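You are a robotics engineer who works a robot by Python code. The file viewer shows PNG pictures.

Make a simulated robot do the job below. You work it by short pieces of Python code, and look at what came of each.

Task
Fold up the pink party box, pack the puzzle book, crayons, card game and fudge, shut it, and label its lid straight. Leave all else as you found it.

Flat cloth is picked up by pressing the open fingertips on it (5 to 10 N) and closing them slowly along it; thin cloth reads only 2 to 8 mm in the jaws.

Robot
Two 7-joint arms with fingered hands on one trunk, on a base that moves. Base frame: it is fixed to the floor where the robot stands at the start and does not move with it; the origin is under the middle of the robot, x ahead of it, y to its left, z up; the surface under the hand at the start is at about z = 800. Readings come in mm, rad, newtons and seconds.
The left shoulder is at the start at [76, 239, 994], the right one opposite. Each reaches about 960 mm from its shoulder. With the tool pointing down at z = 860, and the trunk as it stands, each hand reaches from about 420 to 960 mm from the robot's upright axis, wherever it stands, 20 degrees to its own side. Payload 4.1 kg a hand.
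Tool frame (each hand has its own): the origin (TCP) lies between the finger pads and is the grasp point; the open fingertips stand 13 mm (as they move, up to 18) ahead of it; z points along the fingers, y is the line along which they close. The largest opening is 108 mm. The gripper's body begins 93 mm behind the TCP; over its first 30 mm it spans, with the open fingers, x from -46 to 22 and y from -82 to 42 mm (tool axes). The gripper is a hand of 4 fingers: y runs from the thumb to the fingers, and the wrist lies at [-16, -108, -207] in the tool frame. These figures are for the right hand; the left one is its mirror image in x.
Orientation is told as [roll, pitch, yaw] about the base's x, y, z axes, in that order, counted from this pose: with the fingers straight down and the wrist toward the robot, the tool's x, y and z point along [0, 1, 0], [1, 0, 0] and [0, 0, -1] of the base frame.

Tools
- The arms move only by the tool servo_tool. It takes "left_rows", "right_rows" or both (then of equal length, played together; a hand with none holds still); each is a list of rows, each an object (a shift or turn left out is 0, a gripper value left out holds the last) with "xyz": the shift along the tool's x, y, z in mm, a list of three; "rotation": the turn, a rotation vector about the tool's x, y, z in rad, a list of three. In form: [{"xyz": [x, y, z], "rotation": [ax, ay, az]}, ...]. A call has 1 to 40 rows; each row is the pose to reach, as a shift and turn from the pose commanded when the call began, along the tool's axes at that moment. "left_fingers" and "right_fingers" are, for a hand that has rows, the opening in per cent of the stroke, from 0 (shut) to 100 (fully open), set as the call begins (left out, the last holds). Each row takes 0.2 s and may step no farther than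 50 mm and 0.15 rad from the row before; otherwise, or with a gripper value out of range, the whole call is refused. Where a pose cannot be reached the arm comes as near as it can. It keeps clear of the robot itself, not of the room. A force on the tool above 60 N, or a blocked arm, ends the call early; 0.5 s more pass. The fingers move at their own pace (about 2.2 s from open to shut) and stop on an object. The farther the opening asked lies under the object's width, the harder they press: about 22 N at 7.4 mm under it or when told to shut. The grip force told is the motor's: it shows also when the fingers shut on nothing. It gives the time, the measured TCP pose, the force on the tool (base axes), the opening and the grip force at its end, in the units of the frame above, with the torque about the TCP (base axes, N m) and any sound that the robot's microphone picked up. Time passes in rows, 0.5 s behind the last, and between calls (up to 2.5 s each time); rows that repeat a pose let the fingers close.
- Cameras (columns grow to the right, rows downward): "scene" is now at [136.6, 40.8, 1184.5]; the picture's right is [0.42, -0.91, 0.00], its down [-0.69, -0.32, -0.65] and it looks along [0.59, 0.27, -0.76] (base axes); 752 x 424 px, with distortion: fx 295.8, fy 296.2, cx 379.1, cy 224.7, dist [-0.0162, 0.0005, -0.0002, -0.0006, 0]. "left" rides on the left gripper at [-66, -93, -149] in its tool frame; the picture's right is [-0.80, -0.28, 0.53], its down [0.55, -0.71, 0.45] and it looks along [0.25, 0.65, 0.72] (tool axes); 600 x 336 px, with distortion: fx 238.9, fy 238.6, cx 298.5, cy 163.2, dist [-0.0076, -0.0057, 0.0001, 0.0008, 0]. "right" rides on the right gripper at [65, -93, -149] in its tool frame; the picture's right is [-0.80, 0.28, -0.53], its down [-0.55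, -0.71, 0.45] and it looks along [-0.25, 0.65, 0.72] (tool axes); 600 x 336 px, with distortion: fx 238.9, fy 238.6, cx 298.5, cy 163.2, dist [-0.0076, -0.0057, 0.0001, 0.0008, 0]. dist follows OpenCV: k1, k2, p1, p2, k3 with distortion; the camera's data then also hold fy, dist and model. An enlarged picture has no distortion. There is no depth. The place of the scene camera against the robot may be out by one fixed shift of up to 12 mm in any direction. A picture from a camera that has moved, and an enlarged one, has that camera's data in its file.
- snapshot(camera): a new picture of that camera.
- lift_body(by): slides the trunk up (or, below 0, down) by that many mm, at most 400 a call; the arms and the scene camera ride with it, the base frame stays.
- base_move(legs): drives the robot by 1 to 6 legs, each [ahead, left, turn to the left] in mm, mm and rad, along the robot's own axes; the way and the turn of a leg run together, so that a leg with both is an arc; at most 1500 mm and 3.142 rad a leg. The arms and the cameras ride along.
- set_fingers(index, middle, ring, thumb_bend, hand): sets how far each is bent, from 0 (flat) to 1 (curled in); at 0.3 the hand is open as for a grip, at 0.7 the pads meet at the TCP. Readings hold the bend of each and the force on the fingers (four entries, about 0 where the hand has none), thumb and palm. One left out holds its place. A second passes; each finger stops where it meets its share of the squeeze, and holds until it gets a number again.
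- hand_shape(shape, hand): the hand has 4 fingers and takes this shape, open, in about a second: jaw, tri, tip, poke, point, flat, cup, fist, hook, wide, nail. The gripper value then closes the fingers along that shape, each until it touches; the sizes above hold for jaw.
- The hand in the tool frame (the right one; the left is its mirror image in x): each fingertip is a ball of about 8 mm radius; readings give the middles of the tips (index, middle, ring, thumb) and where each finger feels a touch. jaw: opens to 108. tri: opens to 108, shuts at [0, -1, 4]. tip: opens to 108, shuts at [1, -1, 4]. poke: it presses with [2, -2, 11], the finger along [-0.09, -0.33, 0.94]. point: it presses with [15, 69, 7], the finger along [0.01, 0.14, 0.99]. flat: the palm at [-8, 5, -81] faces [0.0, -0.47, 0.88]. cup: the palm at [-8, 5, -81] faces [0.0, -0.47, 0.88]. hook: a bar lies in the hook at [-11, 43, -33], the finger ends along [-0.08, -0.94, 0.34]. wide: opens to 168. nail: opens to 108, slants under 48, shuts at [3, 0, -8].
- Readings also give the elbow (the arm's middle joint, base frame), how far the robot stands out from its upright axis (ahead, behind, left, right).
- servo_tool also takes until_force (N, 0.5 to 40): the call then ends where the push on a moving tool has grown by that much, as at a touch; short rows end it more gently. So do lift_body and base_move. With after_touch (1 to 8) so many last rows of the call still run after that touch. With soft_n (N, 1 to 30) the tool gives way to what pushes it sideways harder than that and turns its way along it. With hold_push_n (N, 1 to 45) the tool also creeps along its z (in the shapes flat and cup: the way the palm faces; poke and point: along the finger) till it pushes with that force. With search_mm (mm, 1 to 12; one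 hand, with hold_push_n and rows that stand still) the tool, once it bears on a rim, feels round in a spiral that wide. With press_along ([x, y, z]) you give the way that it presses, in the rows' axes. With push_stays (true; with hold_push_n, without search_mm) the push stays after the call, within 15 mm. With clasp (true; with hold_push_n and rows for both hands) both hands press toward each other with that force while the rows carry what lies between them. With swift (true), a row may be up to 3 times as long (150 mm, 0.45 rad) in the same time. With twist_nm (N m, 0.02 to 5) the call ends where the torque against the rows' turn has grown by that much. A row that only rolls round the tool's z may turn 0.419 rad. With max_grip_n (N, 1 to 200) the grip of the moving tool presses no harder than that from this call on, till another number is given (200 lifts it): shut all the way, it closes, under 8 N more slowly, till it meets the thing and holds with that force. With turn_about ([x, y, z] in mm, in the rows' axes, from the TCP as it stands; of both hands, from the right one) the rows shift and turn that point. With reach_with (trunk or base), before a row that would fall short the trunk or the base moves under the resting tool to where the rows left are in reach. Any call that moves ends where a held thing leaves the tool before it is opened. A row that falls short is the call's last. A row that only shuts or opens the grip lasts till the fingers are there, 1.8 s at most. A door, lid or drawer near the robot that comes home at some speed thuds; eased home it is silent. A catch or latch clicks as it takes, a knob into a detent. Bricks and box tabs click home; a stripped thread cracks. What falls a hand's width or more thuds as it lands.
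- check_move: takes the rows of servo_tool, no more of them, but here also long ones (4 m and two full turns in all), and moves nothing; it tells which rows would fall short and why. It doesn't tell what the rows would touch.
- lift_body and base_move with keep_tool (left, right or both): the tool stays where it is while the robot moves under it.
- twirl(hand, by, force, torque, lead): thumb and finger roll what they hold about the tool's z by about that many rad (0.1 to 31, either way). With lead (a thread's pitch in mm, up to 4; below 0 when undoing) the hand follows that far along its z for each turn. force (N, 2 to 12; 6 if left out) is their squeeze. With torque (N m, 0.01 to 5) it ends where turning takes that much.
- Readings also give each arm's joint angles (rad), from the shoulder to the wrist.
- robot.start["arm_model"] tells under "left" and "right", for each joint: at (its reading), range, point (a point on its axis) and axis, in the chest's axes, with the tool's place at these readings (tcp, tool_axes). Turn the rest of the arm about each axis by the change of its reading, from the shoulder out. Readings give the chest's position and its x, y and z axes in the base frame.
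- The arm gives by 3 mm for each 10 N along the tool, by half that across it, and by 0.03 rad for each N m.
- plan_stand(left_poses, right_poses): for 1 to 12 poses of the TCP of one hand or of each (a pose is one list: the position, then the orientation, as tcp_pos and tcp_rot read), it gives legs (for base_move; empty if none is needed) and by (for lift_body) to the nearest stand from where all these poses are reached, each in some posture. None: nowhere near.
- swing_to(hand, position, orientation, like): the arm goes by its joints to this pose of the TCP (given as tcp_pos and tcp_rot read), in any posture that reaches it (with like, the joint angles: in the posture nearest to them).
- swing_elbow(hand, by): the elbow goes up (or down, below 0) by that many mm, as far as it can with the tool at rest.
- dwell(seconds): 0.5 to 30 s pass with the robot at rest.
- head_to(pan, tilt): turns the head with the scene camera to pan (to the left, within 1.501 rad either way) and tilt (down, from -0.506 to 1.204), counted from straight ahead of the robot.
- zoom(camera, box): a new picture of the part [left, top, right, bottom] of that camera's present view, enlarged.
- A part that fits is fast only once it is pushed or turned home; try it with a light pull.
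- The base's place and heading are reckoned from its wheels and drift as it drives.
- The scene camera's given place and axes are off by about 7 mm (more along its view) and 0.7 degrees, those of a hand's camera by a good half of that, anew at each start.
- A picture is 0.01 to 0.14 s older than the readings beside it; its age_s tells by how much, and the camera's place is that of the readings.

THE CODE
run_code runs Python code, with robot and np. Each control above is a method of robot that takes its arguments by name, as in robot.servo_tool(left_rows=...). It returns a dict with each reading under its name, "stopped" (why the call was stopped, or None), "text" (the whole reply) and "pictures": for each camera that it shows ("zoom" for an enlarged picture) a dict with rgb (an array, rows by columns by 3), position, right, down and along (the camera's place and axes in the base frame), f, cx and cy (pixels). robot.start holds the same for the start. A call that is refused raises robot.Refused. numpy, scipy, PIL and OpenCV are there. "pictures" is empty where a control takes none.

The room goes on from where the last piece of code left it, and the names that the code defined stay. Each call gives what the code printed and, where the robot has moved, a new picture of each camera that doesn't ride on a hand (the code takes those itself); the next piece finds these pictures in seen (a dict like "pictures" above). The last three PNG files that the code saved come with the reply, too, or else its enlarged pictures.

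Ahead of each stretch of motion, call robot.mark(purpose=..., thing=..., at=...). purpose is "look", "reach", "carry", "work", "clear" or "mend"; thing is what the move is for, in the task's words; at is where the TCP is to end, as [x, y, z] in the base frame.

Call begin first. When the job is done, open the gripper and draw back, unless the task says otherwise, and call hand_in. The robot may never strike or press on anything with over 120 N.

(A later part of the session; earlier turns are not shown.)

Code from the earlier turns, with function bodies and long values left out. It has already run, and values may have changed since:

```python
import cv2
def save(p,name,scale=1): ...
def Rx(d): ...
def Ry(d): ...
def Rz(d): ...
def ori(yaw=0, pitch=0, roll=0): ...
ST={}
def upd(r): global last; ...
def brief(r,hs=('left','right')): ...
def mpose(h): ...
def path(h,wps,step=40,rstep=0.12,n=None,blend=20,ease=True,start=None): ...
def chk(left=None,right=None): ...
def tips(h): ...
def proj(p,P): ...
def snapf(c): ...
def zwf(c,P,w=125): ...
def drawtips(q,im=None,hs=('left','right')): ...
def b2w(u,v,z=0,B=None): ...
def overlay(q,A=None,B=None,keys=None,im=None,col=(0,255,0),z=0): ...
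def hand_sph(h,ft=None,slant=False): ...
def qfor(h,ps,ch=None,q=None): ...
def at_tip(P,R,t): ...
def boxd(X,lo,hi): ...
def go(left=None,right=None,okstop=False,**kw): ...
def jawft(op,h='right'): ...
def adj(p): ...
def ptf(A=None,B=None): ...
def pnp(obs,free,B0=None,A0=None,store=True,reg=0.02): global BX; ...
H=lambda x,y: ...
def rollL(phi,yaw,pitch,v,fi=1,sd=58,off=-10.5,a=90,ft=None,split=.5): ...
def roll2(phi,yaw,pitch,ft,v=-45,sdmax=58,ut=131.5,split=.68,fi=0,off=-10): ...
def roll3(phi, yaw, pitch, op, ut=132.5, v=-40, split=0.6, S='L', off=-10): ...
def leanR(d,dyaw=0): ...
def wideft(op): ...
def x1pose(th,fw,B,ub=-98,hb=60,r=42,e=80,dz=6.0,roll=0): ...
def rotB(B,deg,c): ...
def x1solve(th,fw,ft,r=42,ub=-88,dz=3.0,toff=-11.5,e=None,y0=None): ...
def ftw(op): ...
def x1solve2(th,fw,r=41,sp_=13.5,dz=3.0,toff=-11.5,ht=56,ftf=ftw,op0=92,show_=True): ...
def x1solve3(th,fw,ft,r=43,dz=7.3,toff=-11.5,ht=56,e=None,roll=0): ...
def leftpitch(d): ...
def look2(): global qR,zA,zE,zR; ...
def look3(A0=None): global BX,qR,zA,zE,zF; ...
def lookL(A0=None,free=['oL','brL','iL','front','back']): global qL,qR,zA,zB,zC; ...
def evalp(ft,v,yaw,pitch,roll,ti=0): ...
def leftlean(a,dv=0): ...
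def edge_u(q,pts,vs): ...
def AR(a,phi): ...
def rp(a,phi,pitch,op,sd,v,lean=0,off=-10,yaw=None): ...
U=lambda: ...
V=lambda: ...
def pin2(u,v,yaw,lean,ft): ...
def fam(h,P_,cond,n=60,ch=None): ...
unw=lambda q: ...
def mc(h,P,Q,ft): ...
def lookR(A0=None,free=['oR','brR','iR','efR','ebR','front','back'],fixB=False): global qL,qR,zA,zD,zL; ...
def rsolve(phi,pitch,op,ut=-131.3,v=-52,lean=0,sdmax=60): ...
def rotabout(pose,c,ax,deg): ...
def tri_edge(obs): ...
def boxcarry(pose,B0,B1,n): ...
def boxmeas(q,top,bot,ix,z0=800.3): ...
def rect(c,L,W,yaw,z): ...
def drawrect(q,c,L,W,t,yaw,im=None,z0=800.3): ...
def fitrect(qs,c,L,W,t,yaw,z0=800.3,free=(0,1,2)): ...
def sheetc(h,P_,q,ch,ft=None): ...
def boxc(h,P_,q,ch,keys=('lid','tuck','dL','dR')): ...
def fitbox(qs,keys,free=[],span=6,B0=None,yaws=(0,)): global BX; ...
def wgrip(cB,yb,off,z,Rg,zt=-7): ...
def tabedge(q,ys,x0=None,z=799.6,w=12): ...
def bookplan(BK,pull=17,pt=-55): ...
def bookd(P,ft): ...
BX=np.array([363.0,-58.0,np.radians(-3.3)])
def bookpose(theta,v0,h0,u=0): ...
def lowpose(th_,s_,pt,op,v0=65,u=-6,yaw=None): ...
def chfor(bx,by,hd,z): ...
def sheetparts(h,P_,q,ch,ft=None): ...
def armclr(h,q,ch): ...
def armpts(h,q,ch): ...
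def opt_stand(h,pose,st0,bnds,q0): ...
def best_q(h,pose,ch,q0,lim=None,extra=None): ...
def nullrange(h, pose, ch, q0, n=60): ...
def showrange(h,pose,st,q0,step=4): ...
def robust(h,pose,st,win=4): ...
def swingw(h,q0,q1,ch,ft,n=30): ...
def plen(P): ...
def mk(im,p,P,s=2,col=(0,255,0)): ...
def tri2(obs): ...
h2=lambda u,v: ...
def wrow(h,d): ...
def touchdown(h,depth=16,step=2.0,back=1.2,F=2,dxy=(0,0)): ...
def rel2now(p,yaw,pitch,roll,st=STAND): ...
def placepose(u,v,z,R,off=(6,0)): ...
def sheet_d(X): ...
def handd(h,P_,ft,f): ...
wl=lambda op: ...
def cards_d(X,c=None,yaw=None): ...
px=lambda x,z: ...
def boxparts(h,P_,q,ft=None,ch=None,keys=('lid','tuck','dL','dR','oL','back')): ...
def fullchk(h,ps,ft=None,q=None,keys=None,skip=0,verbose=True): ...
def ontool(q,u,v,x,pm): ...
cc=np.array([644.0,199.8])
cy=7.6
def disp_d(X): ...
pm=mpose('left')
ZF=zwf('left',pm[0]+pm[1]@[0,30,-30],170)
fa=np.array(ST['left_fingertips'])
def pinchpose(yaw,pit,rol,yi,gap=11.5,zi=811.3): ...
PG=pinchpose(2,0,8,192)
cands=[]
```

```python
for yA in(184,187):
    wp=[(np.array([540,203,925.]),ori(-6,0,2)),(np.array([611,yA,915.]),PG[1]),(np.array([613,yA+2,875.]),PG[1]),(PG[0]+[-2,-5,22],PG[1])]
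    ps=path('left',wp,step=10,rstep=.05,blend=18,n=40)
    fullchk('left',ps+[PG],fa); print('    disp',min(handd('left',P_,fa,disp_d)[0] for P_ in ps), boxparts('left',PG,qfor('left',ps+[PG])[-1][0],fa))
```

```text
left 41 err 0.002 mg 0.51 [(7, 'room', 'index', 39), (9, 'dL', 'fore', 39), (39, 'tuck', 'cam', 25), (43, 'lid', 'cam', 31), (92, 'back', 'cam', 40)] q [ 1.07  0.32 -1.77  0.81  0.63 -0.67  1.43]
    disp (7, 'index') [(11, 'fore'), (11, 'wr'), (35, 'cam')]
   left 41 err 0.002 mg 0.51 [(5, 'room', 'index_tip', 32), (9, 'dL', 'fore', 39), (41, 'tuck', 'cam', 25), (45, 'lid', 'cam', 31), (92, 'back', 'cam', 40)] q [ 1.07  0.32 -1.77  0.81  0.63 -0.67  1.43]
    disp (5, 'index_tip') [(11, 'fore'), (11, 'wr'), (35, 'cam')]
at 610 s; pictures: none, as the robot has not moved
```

```python
ps=path('left',[(np.array([540,203,925.]),ori(-6,0,2)),(np.array([611,184,912.]),PG[1])],step=36,blend=30)
m=fullchk('left',ps,fa)
if m>8 and 'every row is in reach' in chk(left=ps):
    robot.mark(purpose='reach',thing='card game',at=PG[0].round().tolist())
    go(left=ps); print(ST['left_joint angles'],ST['left_elbow'],ST['left_fingertips'])
    LC2=snapf('left'); im=drawrect(LC2,np.r_[cc,813],87.5,57.6,13,cy); im=cv2.resize(im,None,fx=2,fy=2,interpolation=cv2.INTER_CUBIC); mk(im,LC2,[[670,196.5,876],[670,272,876],[706,178,800]],col=(255,0,0)); save(im,'l.png')
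    save(zwf('scene',[520,170,1000],200),'z.png',1.6)
```

```text
left 8 err 0.0 mg 0.56 [(21, 'room', 'palm', 4), (39, 'tuck', 'cam', 6), (40, 'dL', 'cam', 6), (46, 'lid', 'cam', 6), (122, 'oL', 'index_tip', 0)] q [ 1.2   0.5  -1.72  1.2   0.65 -0.89  1.47]
every row is in reach
left fingertips at the last pose, as now bent (base frame): [[681.0, 178.0, 909.0], [604.0, 186.0, 974.0], [601.0, 202.0, 982.0], [593.0, 186.0, 908.0]]
t=612.3 stopped=None
 left: p=[612.1 184.2 911. ] rpy=[8.  0.  1.8] F=[-0.2, 0.4, 0.5] M=[0.01, 0.0, -0.02] w=73.1 g=0.0 ff=[0.0, 0.0, 0.0, 0.0, 0.0, 0.0]
[1.196, 0.506, -1.703, 1.218, 0.637, -0.904, 1.461] [269.5, 377.8, 1265.7] [[-9.1, 68.1, 0.7], [10.2, -6.8, -62.2], [26.8, -9.8, -68.0], [1.1, -19.4, 3.7]]
at 612 s; pictures: scene, l.png, z.png
```

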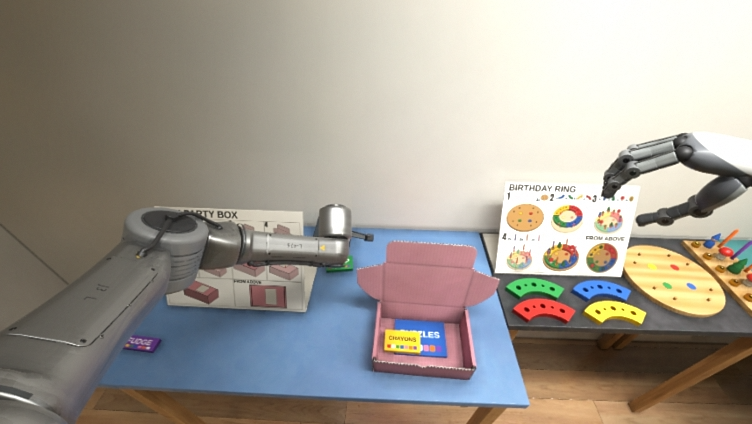

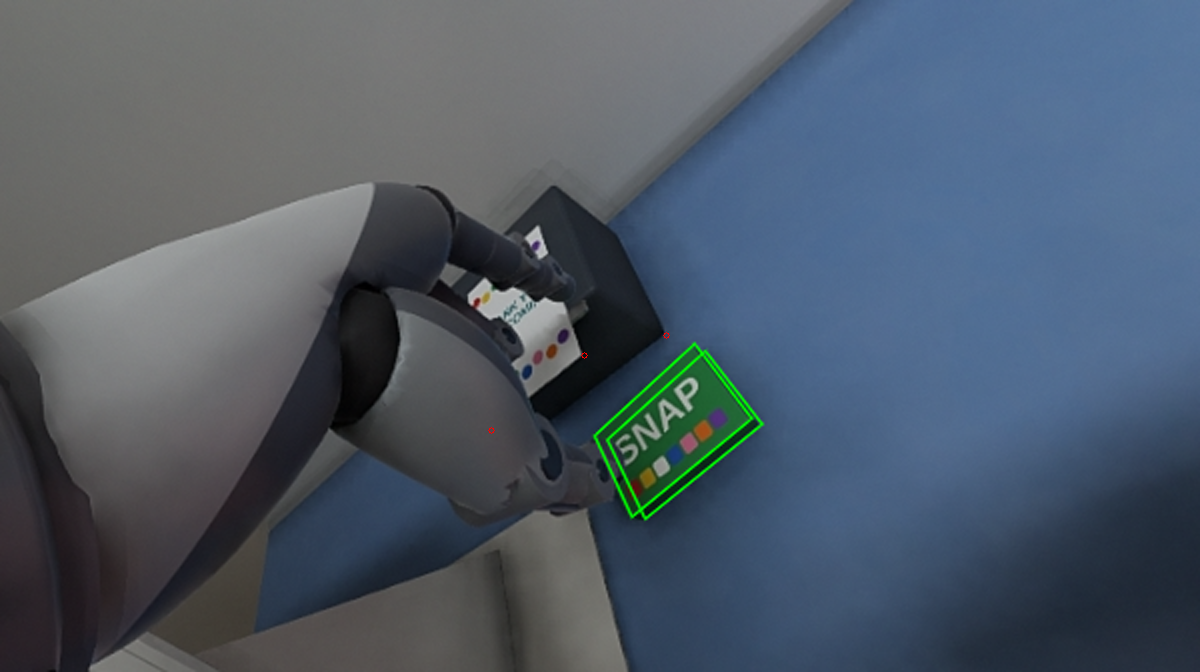

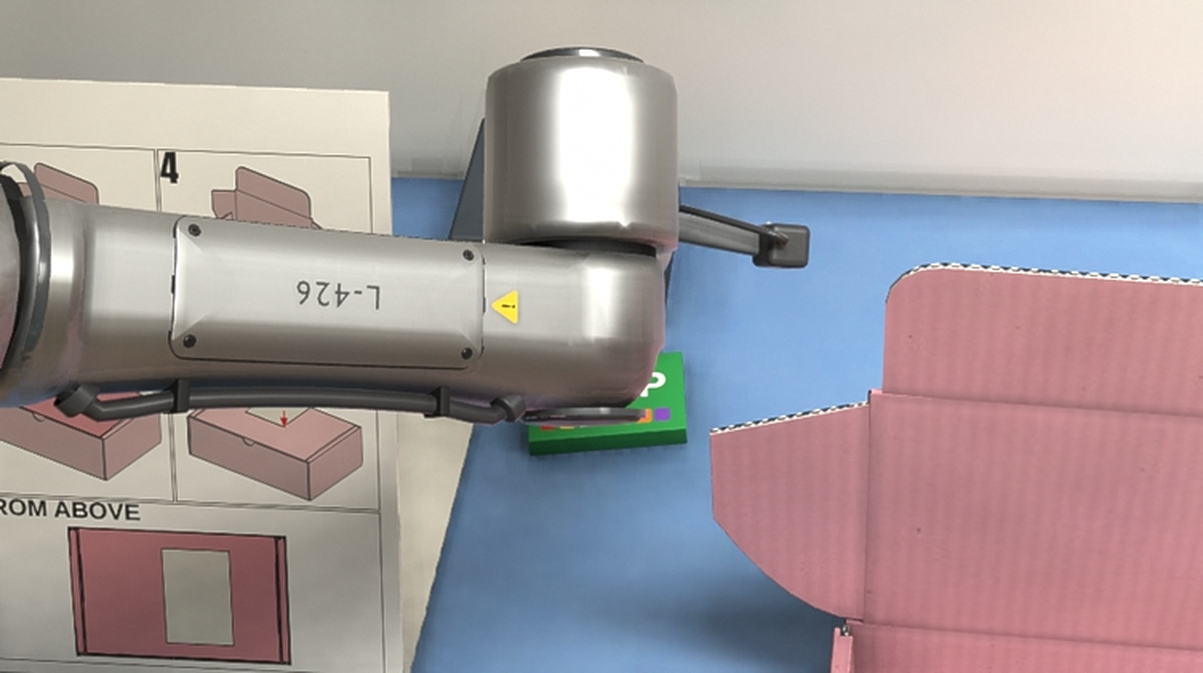

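```python
ZG=zwf('left',[660,195,835],150); CD=fitrect([ZG],cc,87.5,57.6,13,cy); im=drawrect(ZG,*CD); im=cv2.resize(im,None,fx=2,fy=2,interpolation=cv2.INTER_CUBIC); mk(im,ZG,[[670,196.5,876],[706,178,800]],col=(255,0,0)); save(im,'z.png')
```

```text
rect [643.7 201.1   7.8  87.5  57.6  13. ]
at 612 s; pictures: z.png
```

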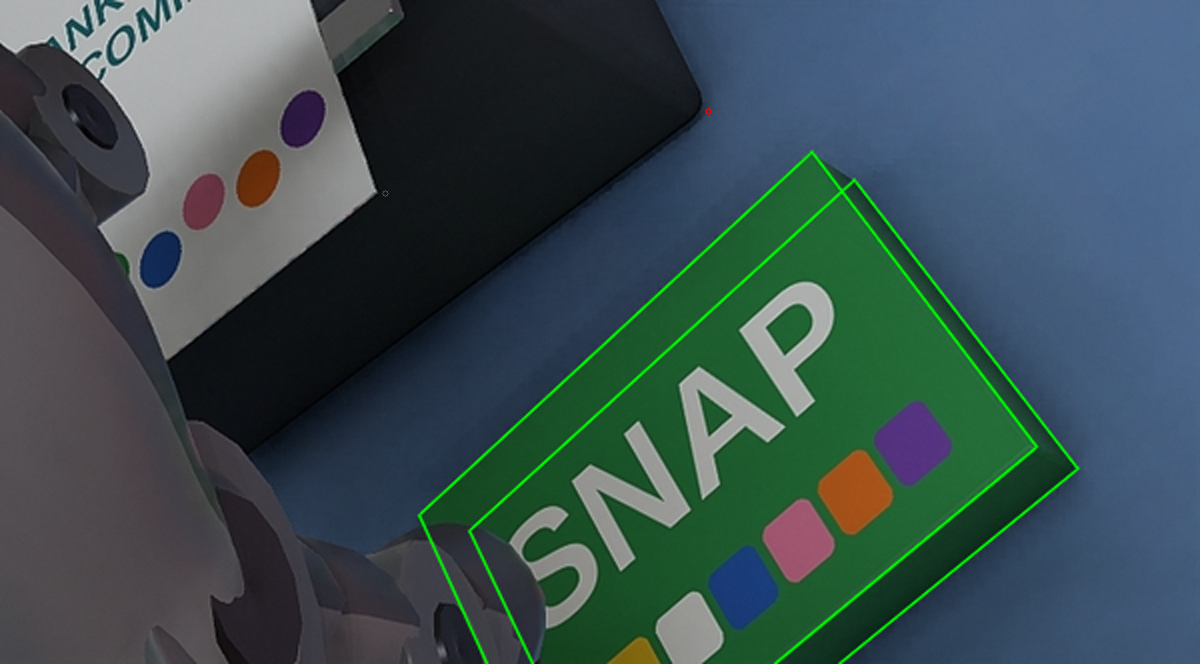

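```python
cc=CD[0][:2].copy(); cy=CD[4]; fa=np.array(ST['left_fingertips'])
def disp_d(X): return np.minimum(boxd(X,[706,178,800],[822,296,876]),boxd(X,[670,197,875],[785,274,877]))
PG=pinchpose(3,0.5,7.5,195,gap=12.5,zi=811.5); Tt=PG[0]+fa@PG[1].T; print(PG[0].round(1),((Tt-np.r_[cc,800.3])@Rz(cy)).round(1))
ps=path('left',[(np.array([613,186,875.]),PG[1]),(PG[0]+[-1.5,-7,24],PG[1]),(PG[0]+[0,-4,13],PG[1])],step=20,blend=10)
ps2=[(PG[0]+np.array([0,-4,13])*k,PG[1]) for k in(.7,.45,.2,0)]
m=fullchk('left',ps+ps2,fa); print([handd('left',P_,fa,disp_d)[0] for P_ in ps+ps2])
if m>=4:
    go(left=ps,minc=-22); print(tips('left').round(1))
    ZH=zwf('left',[665,195,845],220); save(drawtips(ZH,drawrect(ZH,*CD),('left',)),'z.png',2); save(zwf('scene',[520,170,1000],160),'z2.png',1.3)
```

```text
[617.6 200.4 814. ] [[ 41.2 -11.8  11.2]
 [-32.    5.3  76.7]
 [-33.6  21.2  84.7]
 [-45.1   6.   10.3]]
   left 10 err 0.0 mg 0.69 [(5, 'room', 'index', 7), (6, 'dL', 'fore', 4), (45, 'lid', 'cam', 1), (45, 'tuck', 'cam', 0), (95, 'back', 'cam', 9)] q [ 1.06  0.32 -1.75  0.8   0.64 -0.67  1.41]
[(18, 'index_tip'), (10, 'index_tip'), (8, 'index_tip'), (7, 'index'), (7, 'index'), (6, 'index'), (6, 'index'), (5, 'index'), (6, 'index'), (6, 'index')]
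t=614.2 stopped=None
 left: p=[618.2 197.2 828.7] rpy=[7.5 0.3 3. ] F=[-0.2, 0.4, 0.6] M=[-0.04, -0.02, -0.03] w=73.1 g=0.0 ff=[0.0, 0.1, 0.0, 0.1, 0.0, 0.0]
[[686.7 191.8 826.4]
 [611.7 198.9 891.7]
 [607.9 214.4 899.7]
 [598.7 197.8 825.3]]
at 614 s; pictures: scene, z.png, z2.png
```

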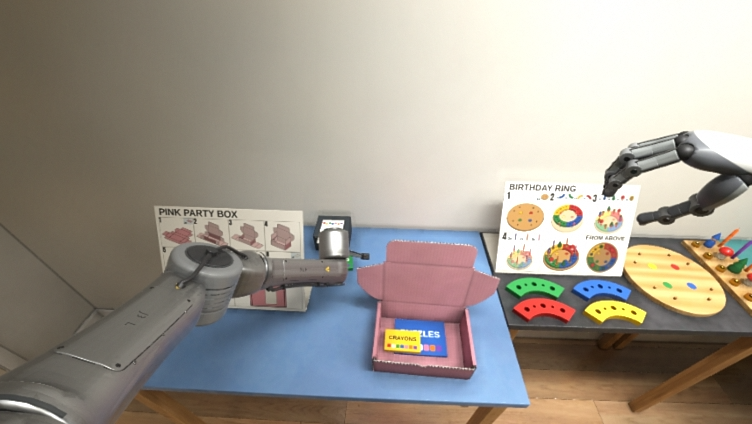

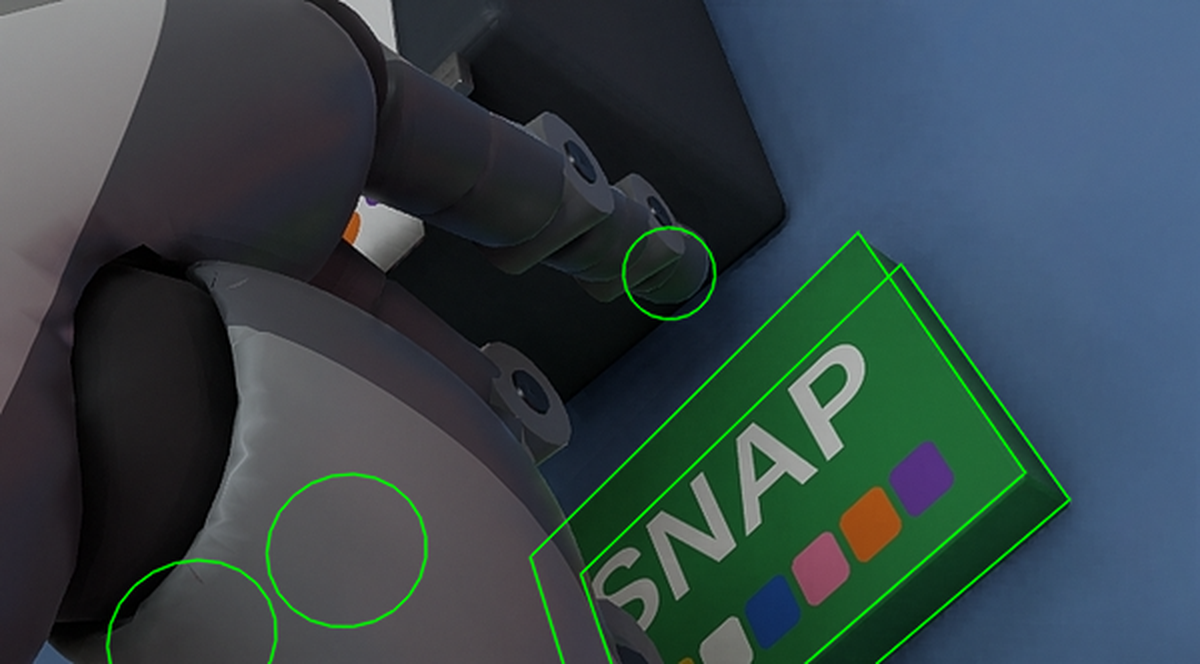

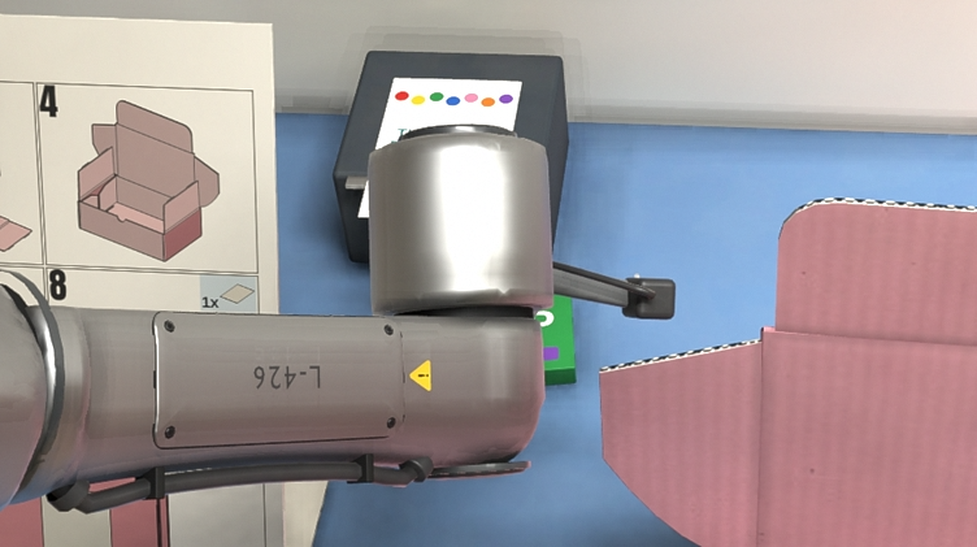

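```python
pm=mpose('left'); ps=[(pm[0]+(PG[0]-[0,0,.5]-pm[0])*k,PG[1]) for k in(.3,.55,.8,1,1)]
r=go(left=ps,until_force=2.5,max_grip_n=16,minc=-22); print(tips('left').round(1),((tips('left')-np.r_[cc,800.3])@Rz(cy)).round(1)[[0,3]])
if 809<tips('left')[0][2]<813:
    r=upd(robot.set_fingers(index=0.5,thumb_bend=0.75,hand='left')); brief(r,('left',)); print(ST['left_fingertips'],ST['left_bend'],((tips('left')-np.r_[cc,800.3])@Rz(cy)).round(1)[[0,3]])
ZH=zwf('left',[655,195,825],220); save(drawtips(ZH,drawrect(ZH,*CD),('left',)),'z.png',2)
```

```text
t=615.8 stopped=stopped in row 5 (left hand): the force on the tool changed by as much as was asked; the commanded pose now lies on the row's line, as far along as the tool got
 left: p=[616.5 200.1 812.9] rpy=[7.5 0.3 3. ] F=[0.5, 0.6, 0.3] M=[0.0, -0.01, -0.04] w=71.3 g=0.0 ff=[0.0, 0.0, 0.0, 0.1, 0.0, 0.1]
[[685.  194.7 810.6]
 [610.  201.8 875.9]
 [606.2 217.3 883.9]
 [598.8 199.5 811.7]] [[ 40.  -11.9  10.3]
 [-44.7   4.5  11.4]]
t=616.9 stopped=None
 left: p=[616.8 199.9 813.6] rpy=[7.6 0.2 3.2] F=[0.0, -1.1, 0.5] M=[0.01, -0.06, 0.01] w=58.5 g=8.1 ff=[7.7, 0.0, 0.0, 0.1, 8.2, 0.0]
  >left_mean force: [-0.02, 0.25, 0.73]
  >left_touch: [[-12.3, 56.5, -1.8], -, -, [-0.7, -2.4, 2.8]]
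  >right_mean force: [-0.25, -0.17, -0.03]
[[-12.3, 64.3, 2.7], [10.2, -6.8, -62.2], [26.8, -9.8, -68.0], [-1.0, -9.0, 3.2]] [0.28, 1.0, 1.0, 0.69] [[ 36.3 -14.5   8.8]
 [-35.8   2.6  10. ]]
at 617 s; pictures: scene, z.png
```

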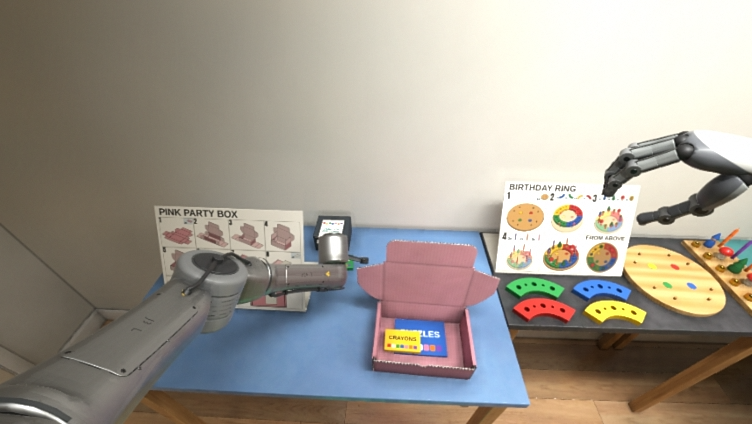

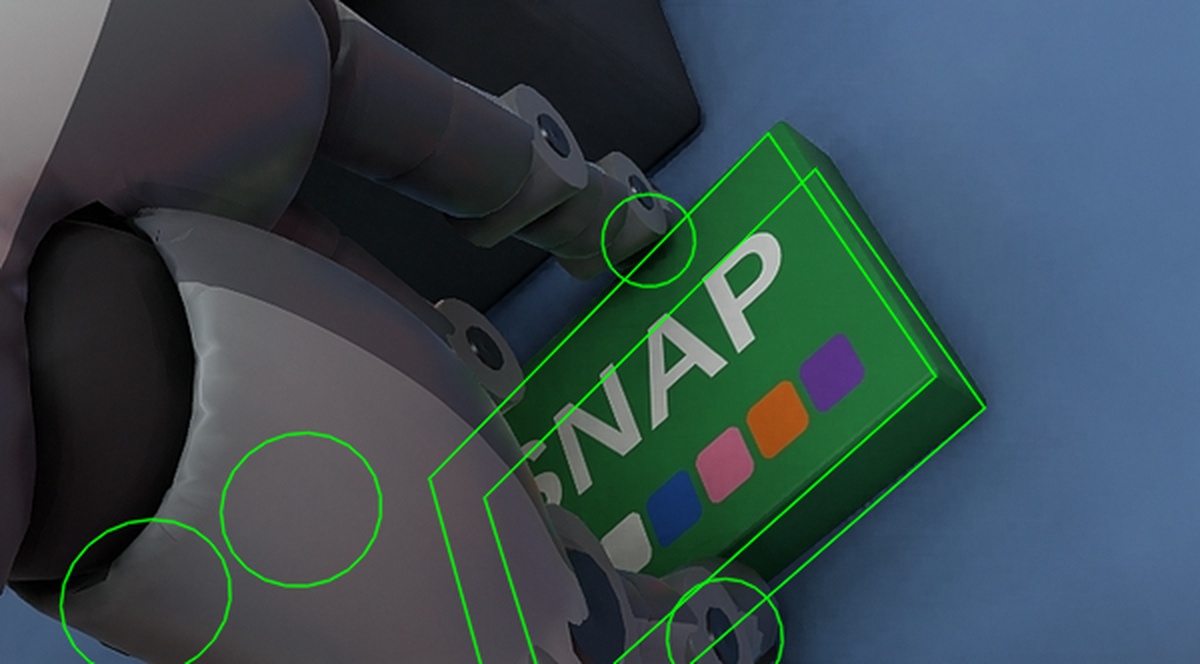

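```python
pm=mpose('left'); fa=np.array(ST['left_fingertips'])
ps=[(pm[0]+d,pm[1]) for d in([-3,0,1],[-9,1,2.5],[-17,3,5],[-23,5,7],[-26,6,8])]
fullchk('left',ps,fa)
robot.mark(purpose='carry',thing='card game',at=(b2w(-48,0,22)).round().tolist())
r=go(left=ps,minc=-22,okstop=True); print(ST['left_fingertips'])
ZH=zwf('left',tips('left')[[0,3]].mean(0),220); pm2=mpose('left'); CD2=(CD[0]+pm2[0]-pm[0],)+CD[1:]; save(drawtips(ZH,drawrect(ZH,*CD2,z0=800.3+pm2[0][2]-pm[0][2]),('left',)),'z.png',2)
```

```text
left 5 err 0.001 mg 0.71 [(10, 'dL', 'cam', 4), (10, 'room', 'index', 0), (47, 'lid', 'cam', 4), (71, 'tuck', 'cam', 4), (89, 'back', 'cam', 2)] q [ 1.05  0.43 -1.72  1.03  0.52 -0.78  1.52]
t=618.3 stopped=None
 left: p=[591.7 206.2 820.3] rpy=[7.7 0.1 2.9] F=[0.0, -0.4, -0.1] M=[-0.03, -0.05, -0.01] w=55.0 g=5.4 ff=[5.6, 0.1, 0.0, 0.1, 5.8, 0.1]
  >left_touch: [[-11.6, 58.8, 4.5], -, -, [-1.8, 1.0, 3.1]]
[[-11.4, 62.4, 2.9], [10.2, -6.8, -62.2], [26.8, -9.8, -68.0], [-1.8, -5.4, 2.3]]
at 618 s; pictures: scene, z.png
```

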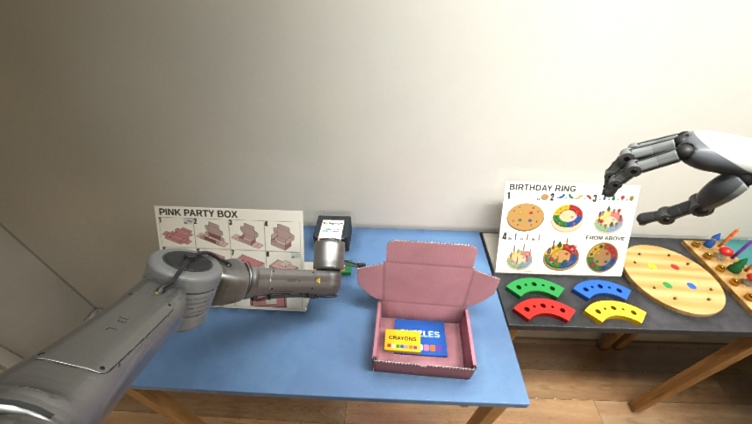

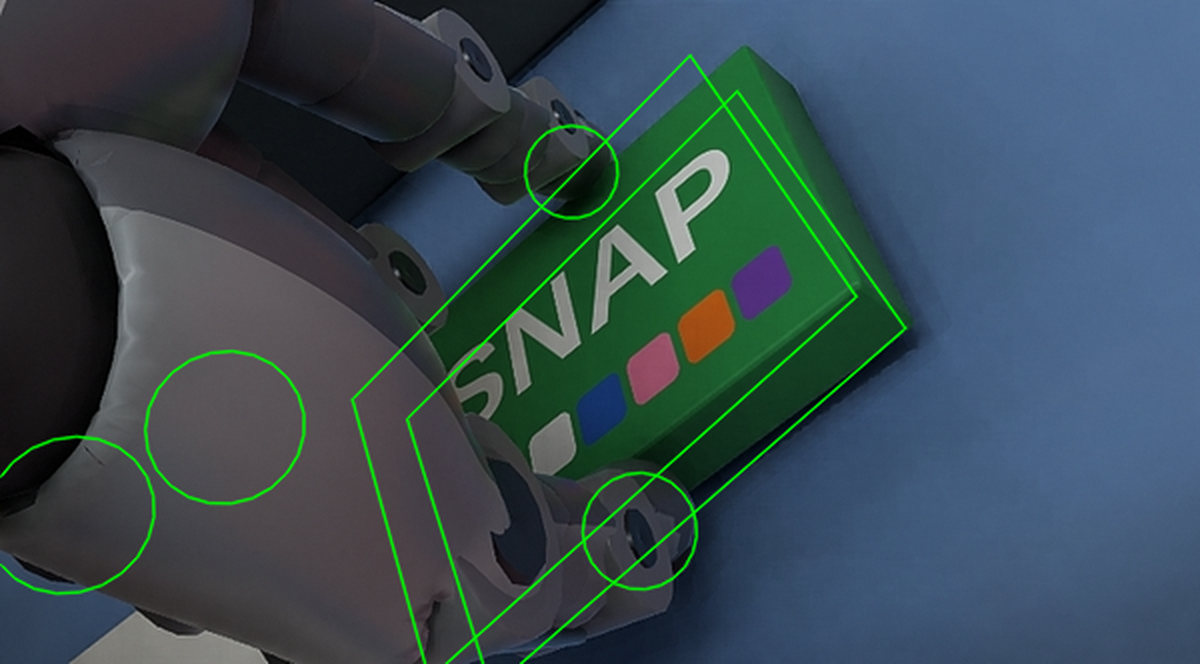

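```python
from scipy.optimize import least_squares
def pose6(q,pts,lines,c0,yaw0,L,W,t):
    # pts: [(sx,sy,sz),(u,v)] ; lines: [(corner a, corner b, (u,v))]
    dim=np.array([W/2,L/2,t/2])
    def tf(x,s): return x[:3]+Rz(x[3])@Ry(x[4])@Rx(x[5])@(np.array(s)*dim)
    def res(x):
        r=[]
        for s,uv in pts: r+=list(proj(q,tf(x,s))[0]-uv)
        for a,b,uv in lines:
            A,B=proj(q,np.array([tf(x,a),tf(x,b)])); d=(B-A)/np.linalg.norm(B-A); r.append(d[0]*(uv[1]-A[1])-d[1]*(uv[0]-A[0]))
        return r
    s=least_squares(res,np.r_[c0,yaw0,0,0]); print(s.x.round(1),np.round(s.fun,1)); return s.x,tf
x,tf=pose6(ZH,[((1,-1,1),h2(748,44)),((-1,-1,1),h2(862,281)),((-1,-1,-1),h2(911,332)),((1,-1,-1),h2(797,88))],[((1,-1,1),(1,1,1),h2(520,240)),((1,-1,1),(1,1,1),h2(450,305)),((-1,-1,1),(-1,1,1),h2(640,452)),((-1,-1,-1),(-1,1,-1),h2(700,490))],[618,207,813],0,87.5,57.6,13)
print([tf(x,(a,b,-1)).round(1) for a in(1,-1) for b in(1,-1)]); print(tips('left')[[0,3]].round(1))
```

```text
[617.5 201.6 816.5   2.7   9.6   0.6] [-0.4 -0.2 -1.4  1.4  2.6 -0.9 -0.3  0.5  0.9 -0.5 -0.6 -0.8]
[array([642.9, 246.7, 805.7]), array([646.8, 159.2, 804.8]), array([586.1, 244. , 815.3]), array([590. , 156.6, 814.4])]
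[[654.6 198.5 815.8]
 [586.4 204.4 817.8]]
at 618 s; pictures: none, as the robot has not moved
```

```python
pm=mpose('left'); mid=fa[[0,3]].mean(0); fa=np.array(ST['left_fingertips']); mid=fa[[0,3]].mean(0); M0=pm[0]+pm[1]@mid; print(M0)
ps=[at_tip(M0+d,ori(y_,0,r_),mid) for d,y_,r_ in(([-3,-1,-1],3,6),([-8,-3,-2.5],3,3.5),([-13,-5,-4.5],3,1),([-16,-6,-6.2],3,0),([-16,-6,-6.8],3,0))]
m=fullchk('left',ps,fa); print(ps[-1][0],boxparts('left',ps[-1],qfor('left',ps)[-1][0],fa))
robot.mark(purpose='work',thing='card game (draw it out from under the label)',at=ps[-1][0].round().tolist())
r=go(left=ps,minc=-22,okstop=True); print(tips('left')[[0,3]].round(1))
ZH=zwf('left',tips('left')[[0,3]].mean(0),240); CD=fitrect([ZH],tips('left')[[0,3]].mean(0),87.5,57.6,13,2); save(drawrect(ZH,*CD),'z.png',2)
```

```text
[620.47 201.47 816.78]
   left 5 err 0.001 mg 0.82 [(-5, 'dL', 'cam', 4), (20, 'room', 'wrist', 3), (49, 'lid', 'cam', 0), (73, 'tuck', 'cam', 0), (90, 'back', 'cam', 0)] q [ 0.99  0.49 -1.66  1.1   0.44 -0.69  1.6 ]
[575.67 200.57 812.58] [(-5, 'cam'), (47, 'wr'), (53, 'wrist')]
t=619.7 stopped=None
 left: p=[575.8 201.2 816.3] rpy=[-0.1 -0.3  3.2] F=[0.0, 0.6, 4.6] M=[-0.08, -0.2, 0.06] w=55.2 g=7.1 ff=[7.2, 0.0, 0.1, 0.0, 6.8, 0.0]
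  >left_touch: [[-10.8, 62.4, 2.7], -, -, [-1.7, 3.8, 1.9]]
[[642.9 192.4 814.4]
 [572.8 198.1 815.5]]
rect [611.6 198.    2.5  87.5  57.6  13. ]
at 620 s; pictures: scene, z.png
```

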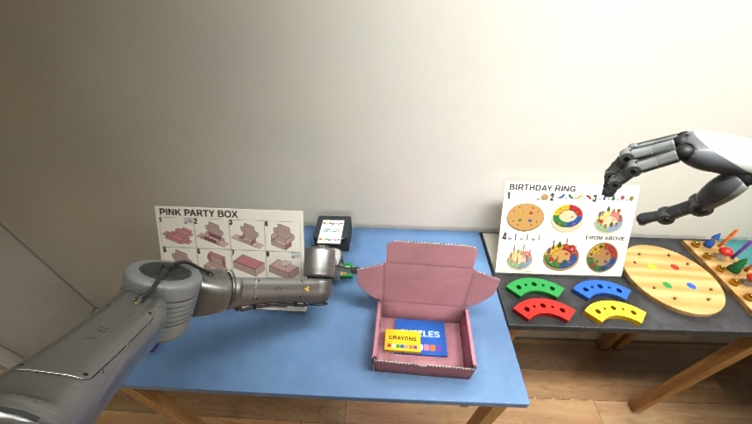

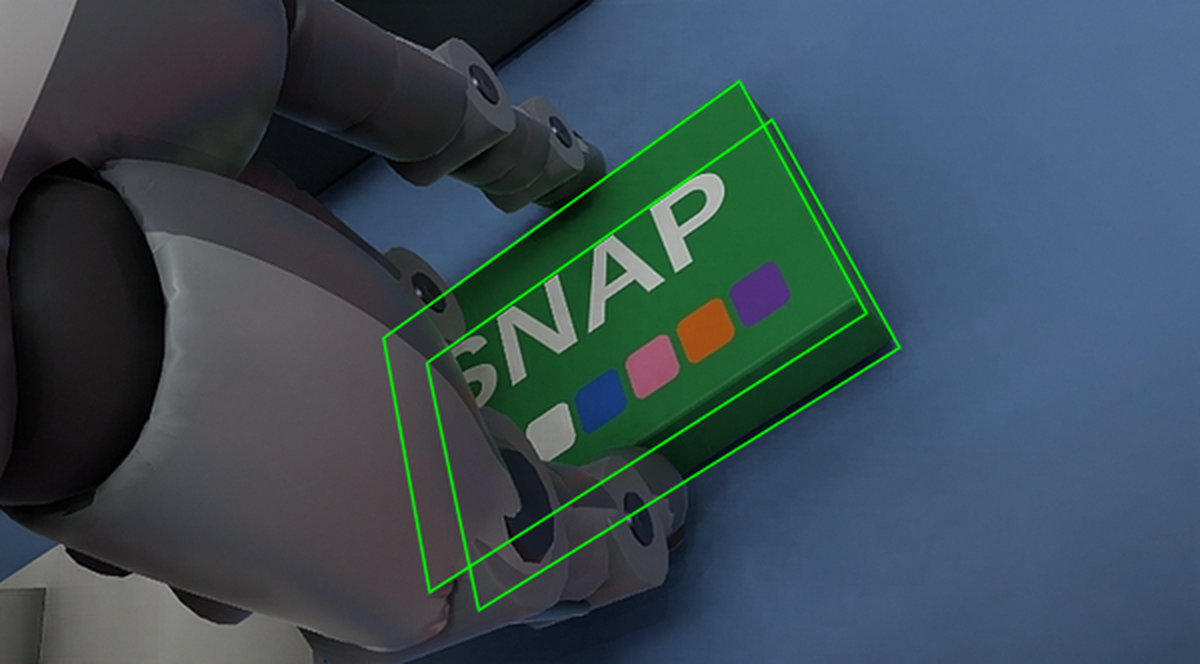

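```python
pm=mpose('left'); W2=(np.array([581,198,842.]),ori(2,0,-6))
ps=[(pm[0]+[1,0,2],pm[1]),(pm[0]+[3,0,3],pm[1]),(pm[0]+[4,0,4],pm[1]),(pm[0]+[5,-1,14],ori(3,0,-2)),(pm[0]+[5,-2,24],ori(2,0,-5)),W2]
f100=jawft(100,'left'); m=fullchk('left',ps[3:],f100); print(handd('left',W2,f100,disp_d))
robot.mark(purpose='reach',thing='card game (grip with the whole hand)',at=[608,192,814])
r=go(left=ps,lf=100,minc=-22,okstop=True); print(ST['left_fingertips'])
r=upd(robot.hand_shape(shape='jaw',hand='left')); brief(r,('left',)); print(ST['left_fingertips'])
ZH=zwf('left',[609,198,810],240); CD=fitrect([ZH],[609,198],87.5,57.6,13,2); save(drawrect(ZH,*CD),'z.png',2); save(snapf('left'),'l.png',2)
```

```text
left 3 err 0.0 mg 0.9 [(0, 'dL', 'cam', 0), (11, 'room', 'palm', 2), (60, 'lid', 'cam', 0), (73, 'tuck', 'cam', 0), (112, 'oL', 'cam', 0)] q [ 1.    0.57 -1.62  1.19  0.47 -0.63  1.58]
[(27, 'middle'), (28, 'index'), (28, 'ring')]
t=621.4 stopped=None
 left: p=[581.1 195.3 841.2] rpy=[-6.   0.3  1.9] F=[-0.2, 0.4, 0.0] M=[-0.06, 0.01, 0.03] w=100.2 g=0.0 ff=[0.0, 0.0, 0.1, 0.0, 0.0, 0.1]
[[-1.1, 60.4, 3.4], [8.9, -4.6, -50.9], [26.9, -8.6, -60.4], [7.6, -58.5, 2.1]]
t=622.6 stopped=None
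 left: p=[580.9 195.5 840.9] rpy=[-6.1  0.3  1.9] F=[-0.4, -0.1, -0.7] M=[0.04, 0.04, 0.03] w=101.8 g=0.0 ff=[0.1, 0.0, 0.0, 0.1, 0.0, 0.0]
[[-7.8, 61.0, 3.5], [12.4, 54.9, 5.0], [28.1, 53.4, 1.9], [7.0, -61.1, 3.0]]
rect [613.4 196.8   1.9  87.5  57.6  13. ]
at 623 s; pictures: scene, z.png, l.png
```

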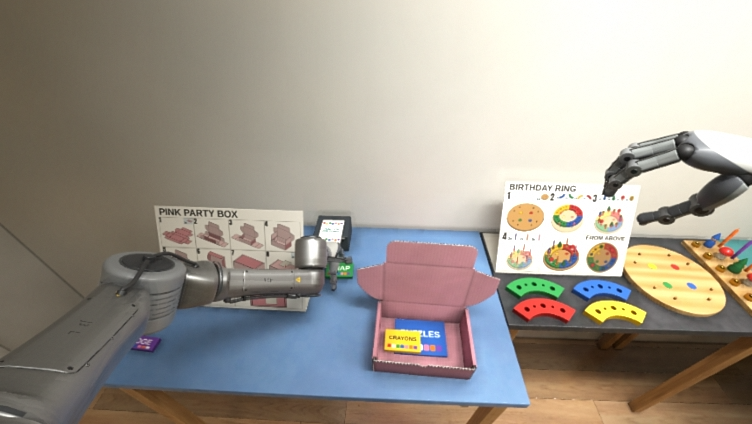

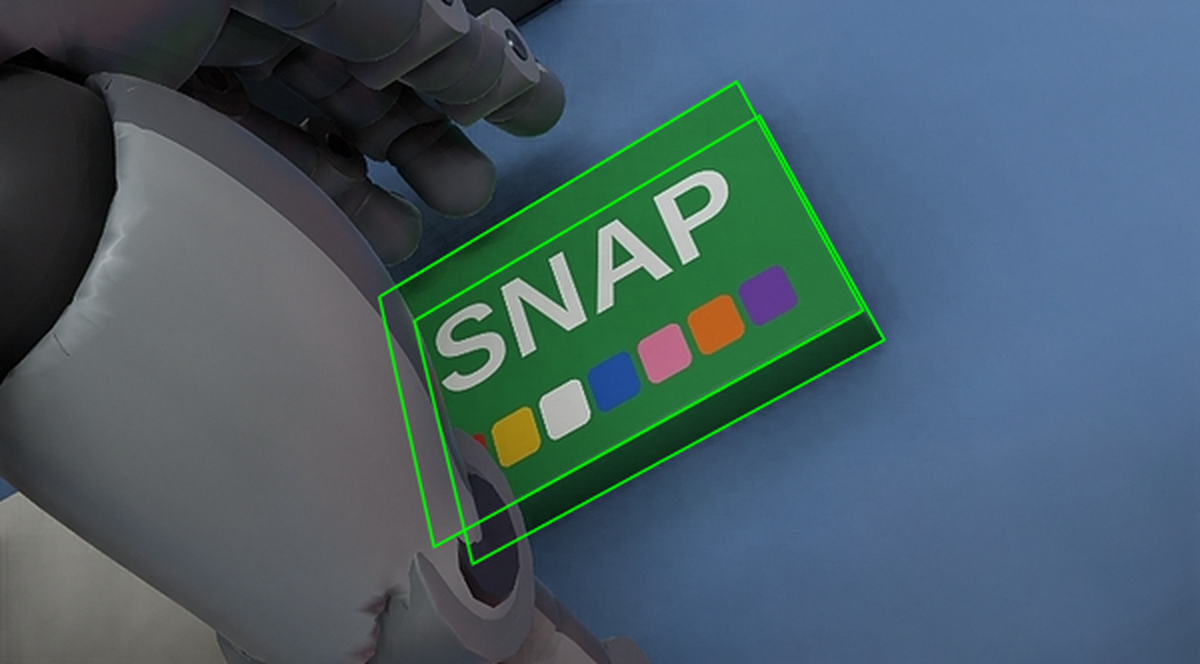

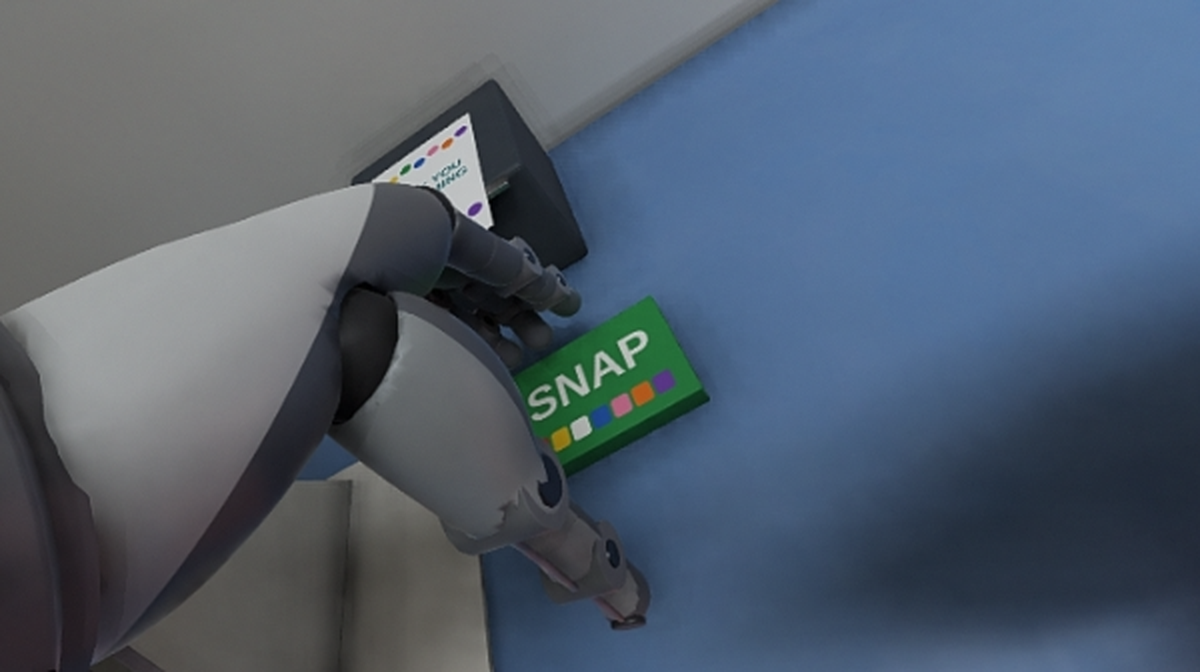

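```python
cc=CD[0][:2].copy(); cy=CD[4]; Rg=ori(cy,0,-7)
G=np.r_[cc+Rz(cy)[:2,:2]@[28.8+11.5-62,-6],0]; print(G)
ps=[(G+[-6,2,835],Rg),(G+[-1,0,829],Rg),(G+[0,0,822],Rg)]
m=fullchk('left',ps+[(G+[0,0,814],Rg)],f100)
if m>5:
    go(left=ps,minc=-22,quiet=True)
    r=touchdown('left',depth=12,step=1.7,back=1.0)
    print(((tips('left')-np.r_[cc,800.3])@Rz(cy)).round(1))
```

```text
[591.95 190.05   0.  ]
   left 4 err 0.001 mg 0.86 [(7, 'dL', 'cam', 0), (7, 'room', 'wrist', 3), (68, 'lid', 'cam', 1), (77, 'tuck', 'cam', 0), (109, 'oL', 'cam', 3)] q [ 0.98  0.48 -1.64  1.03  0.48 -0.53  1.58]
t=626.2 stopped=None
 left: p=[591.7 192.7 815. ] rpy=[-6.9  0.2  1.9] F=[-0.5, 0.7, 0.5] M=[-0.02, -0.05, 0.0] w=104.6 g=0.2 ff=[0.1, 0.4, 0.0, 0.0, 0.1, 0.1]
  >left_touch: [-, [14.6, 63.7, 13.5], -, -]
  >a touch in row 6; it went on from row 9
[[652.9 186.6 812.2]
 [652.8 203.8 808.2]
 [652.2 223.  810.6]
 [530.4 197.3 811.4]]
[[ 39.1 -11.5  11.9]
 [ 39.6   5.8   7.9]
 [ 39.6  25.   10.3]
 [-83.    3.2  11.1]]
at 626 s; pictures: scene
```

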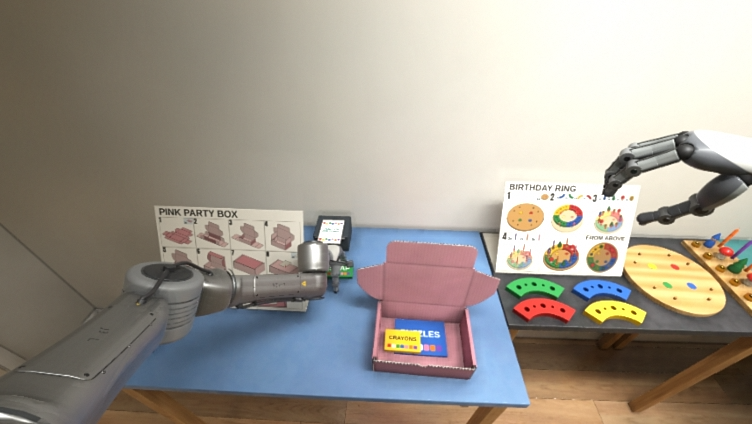

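```python
r=upd(robot.servo_tool(left_rows=[wrow('left',[0,0,d]) for d in(0.6,0.6,0.6,0.3,0,-0.3,-0.5,-0.5,-0.5)],left_fingers=0,max_grip_n=12)); brief(r,('left',)); print(tips('left').round(1),ST['left_fingertips'])
ZH=zwf('left',[592,197,810],240); CD=fitrect([ZH],[592,196],87.5,57.6,13,2); save(drawrect(ZH,*CD),'z.png',2)
```

```text
t=630.3 stopped=None
 left: p=[591.5 191.  814.3] rpy=[-6.9  0.2  1.9] F=[-0.3, -0.8, 2.4] M=[0.05, -0.07, 0.04] w=51.4 g=11.8 ff=[6.9, 4.5, 1.5, 0.0, 12.3, 0.0]
  >left_mean force: [0.06, -0.05, 1.94]
  >left_touch: [[-8.9, 25.8, 4.5], [11.1, 26.9, 5.8], [26.6, 26.1, -0.1], [4.9, -31.9, 2.8]]
  >right_mean force: [0.14, -0.07, 0.05]
[[622.8 182.2 810.8]
 [623.5 201.2 809.1]
 [623.  218.8 810.6]
 [553.4 193.6 810.6]] [[-9.4, 31.0, 4.5], [9.7, 32.3, 3.9], [27.0, 32.4, 0.3], [4.3, -38.0, 3.4]]
rect [591.  197.    0.6  87.5  57.6  13. ]
at 630 s; pictures: scene, z.png
```

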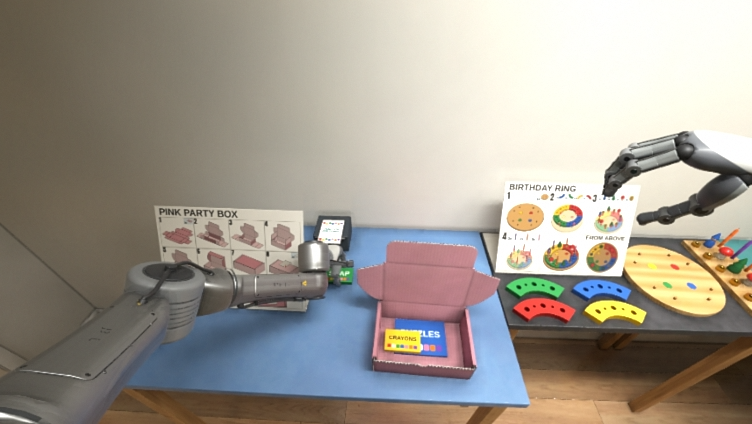

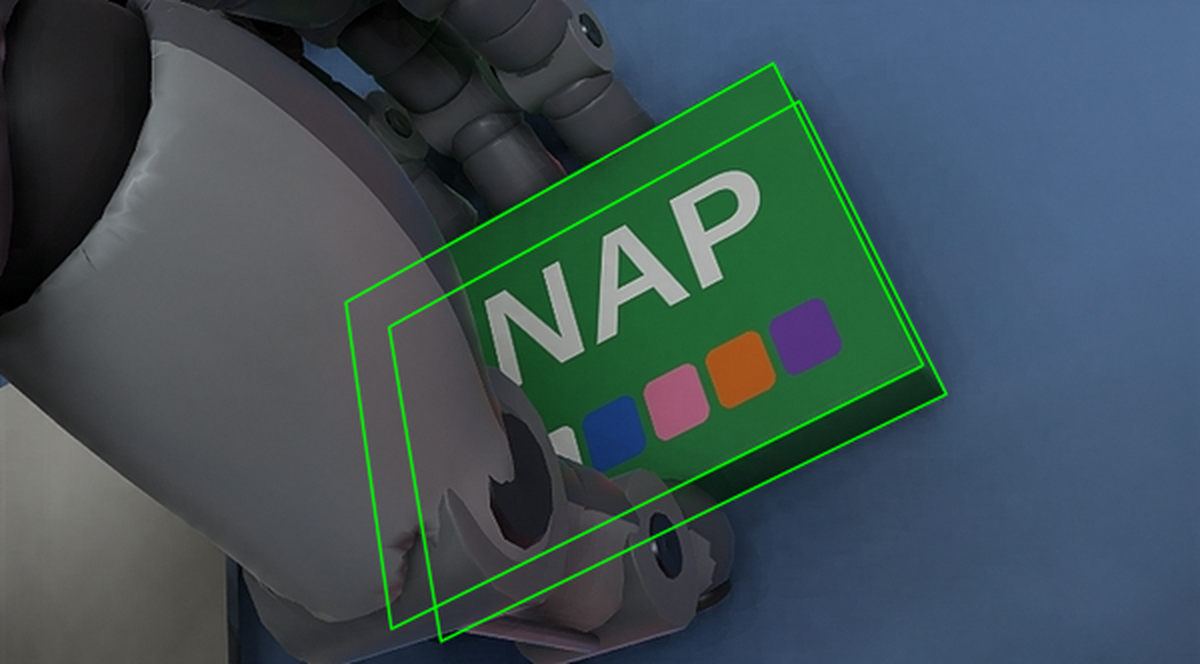

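```python
pm=mpose('left'); fa=np.array(ST['left_fingertips']); Rp=ori(np.degrees(BX[2])+1.3,0.2,-6.9)
Pp=placepose(-49,3,825.5,Rp,off=(6,-2))
ps=[(pm[0]+[0,0,4],pm[1]),(pm[0]+[0,0,13],pm[1])]
ps+=path('left',[(np.array([590,190,915.]),pm[1]),(np.array([385,192,930.]),ori(-3,0,-7)),(np.array([362,40,930.]),Rp),(Pp[0]+[0,0,100],Rp),(Pp[0]+[0,0,62],Rp)],step=42,blend=35,start=ps[-1])
m=fullchk('left',ps,fa)
if m>8 and 'every row is in reach' in chk(left=ps):
    robot.mark(purpose='carry',thing='card game',at=Pp[0].round().tolist())
    go(left=ps,minc=-22)
    l=snapf('left'); p=snapf('scene'); save(overlay(l,keys=['front','back','iR','iL']),'l.png',2); save(zwf('scene',b2w(0,0,30),150),'z.png',1.5)
```

```text
left 20 err 0.001 mg 0.42 [(7, 'room', 'wrist', 0), (12, 'dL', 'cam', 1), (28, 'lid', 'ring', 19), (32, 'back', 'ring', 19), (36, 'iL', 'middle_tip', 13)] q [ 1.    0.16 -1.64  1.58  0.28 -1.32  1.91]
at 630 s; pictures: none, as the robot has not moved
```

```python
m=fullchk('left',ps,fa,skip=2)
if m>=7 and 'every row is in reach' in chk(left=ps):
    robot.mark(purpose='carry',thing='card game',at=Pp[0].round().tolist())
    go(left=ps,minc=-22)
    l=snapf('left'); p=snapf('scene'); save(overlay(l,keys=['front','back','iR','iL']),'l.png',2); save(zwf('scene',b2w(0,0,30),150),'z.png',1.5)
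```

```text
left 20 err 0.001 mg 0.42 [(13, 'room', 'palm', 5), (16, 'dL', 'cam', 2), (28, 'lid', 'ring', 19), (32, 'back', 'ring', 19), (36, 'iL', 'middle_tip', 13)] q [ 1.    0.16 -1.64  1.58  0.28 -1.32  1.91]
every row is in reach
left fingertips at the last pose, as now bent (base frame): [[399.0, -117.0, 885.0], [401.0, -98.0, 883.0], [401.0, -81.0, 884.0], [330.0, -102.0, 884.0]]
t=634.8 stopped=None
 left: p=[ 369.6 -109.   891.7] rpy=[-6.8  0.2 -2.1] F=[0.1, 0.1, -0.5] M=[0.0, 0.0, -0.01] w=51.1 g=12.1 ff=[6.8, 3.5, 1.5, 0.0, 11.8, 0.1]
  >left_touch: [[-8.9, 26.5, 3.8], [9.6, 26.2, 3.8], [26.9, 27.6, 0.1], [4.0, -31.7, 3.5]]
at 635 s; pictures: scene, l.png, z.png
```

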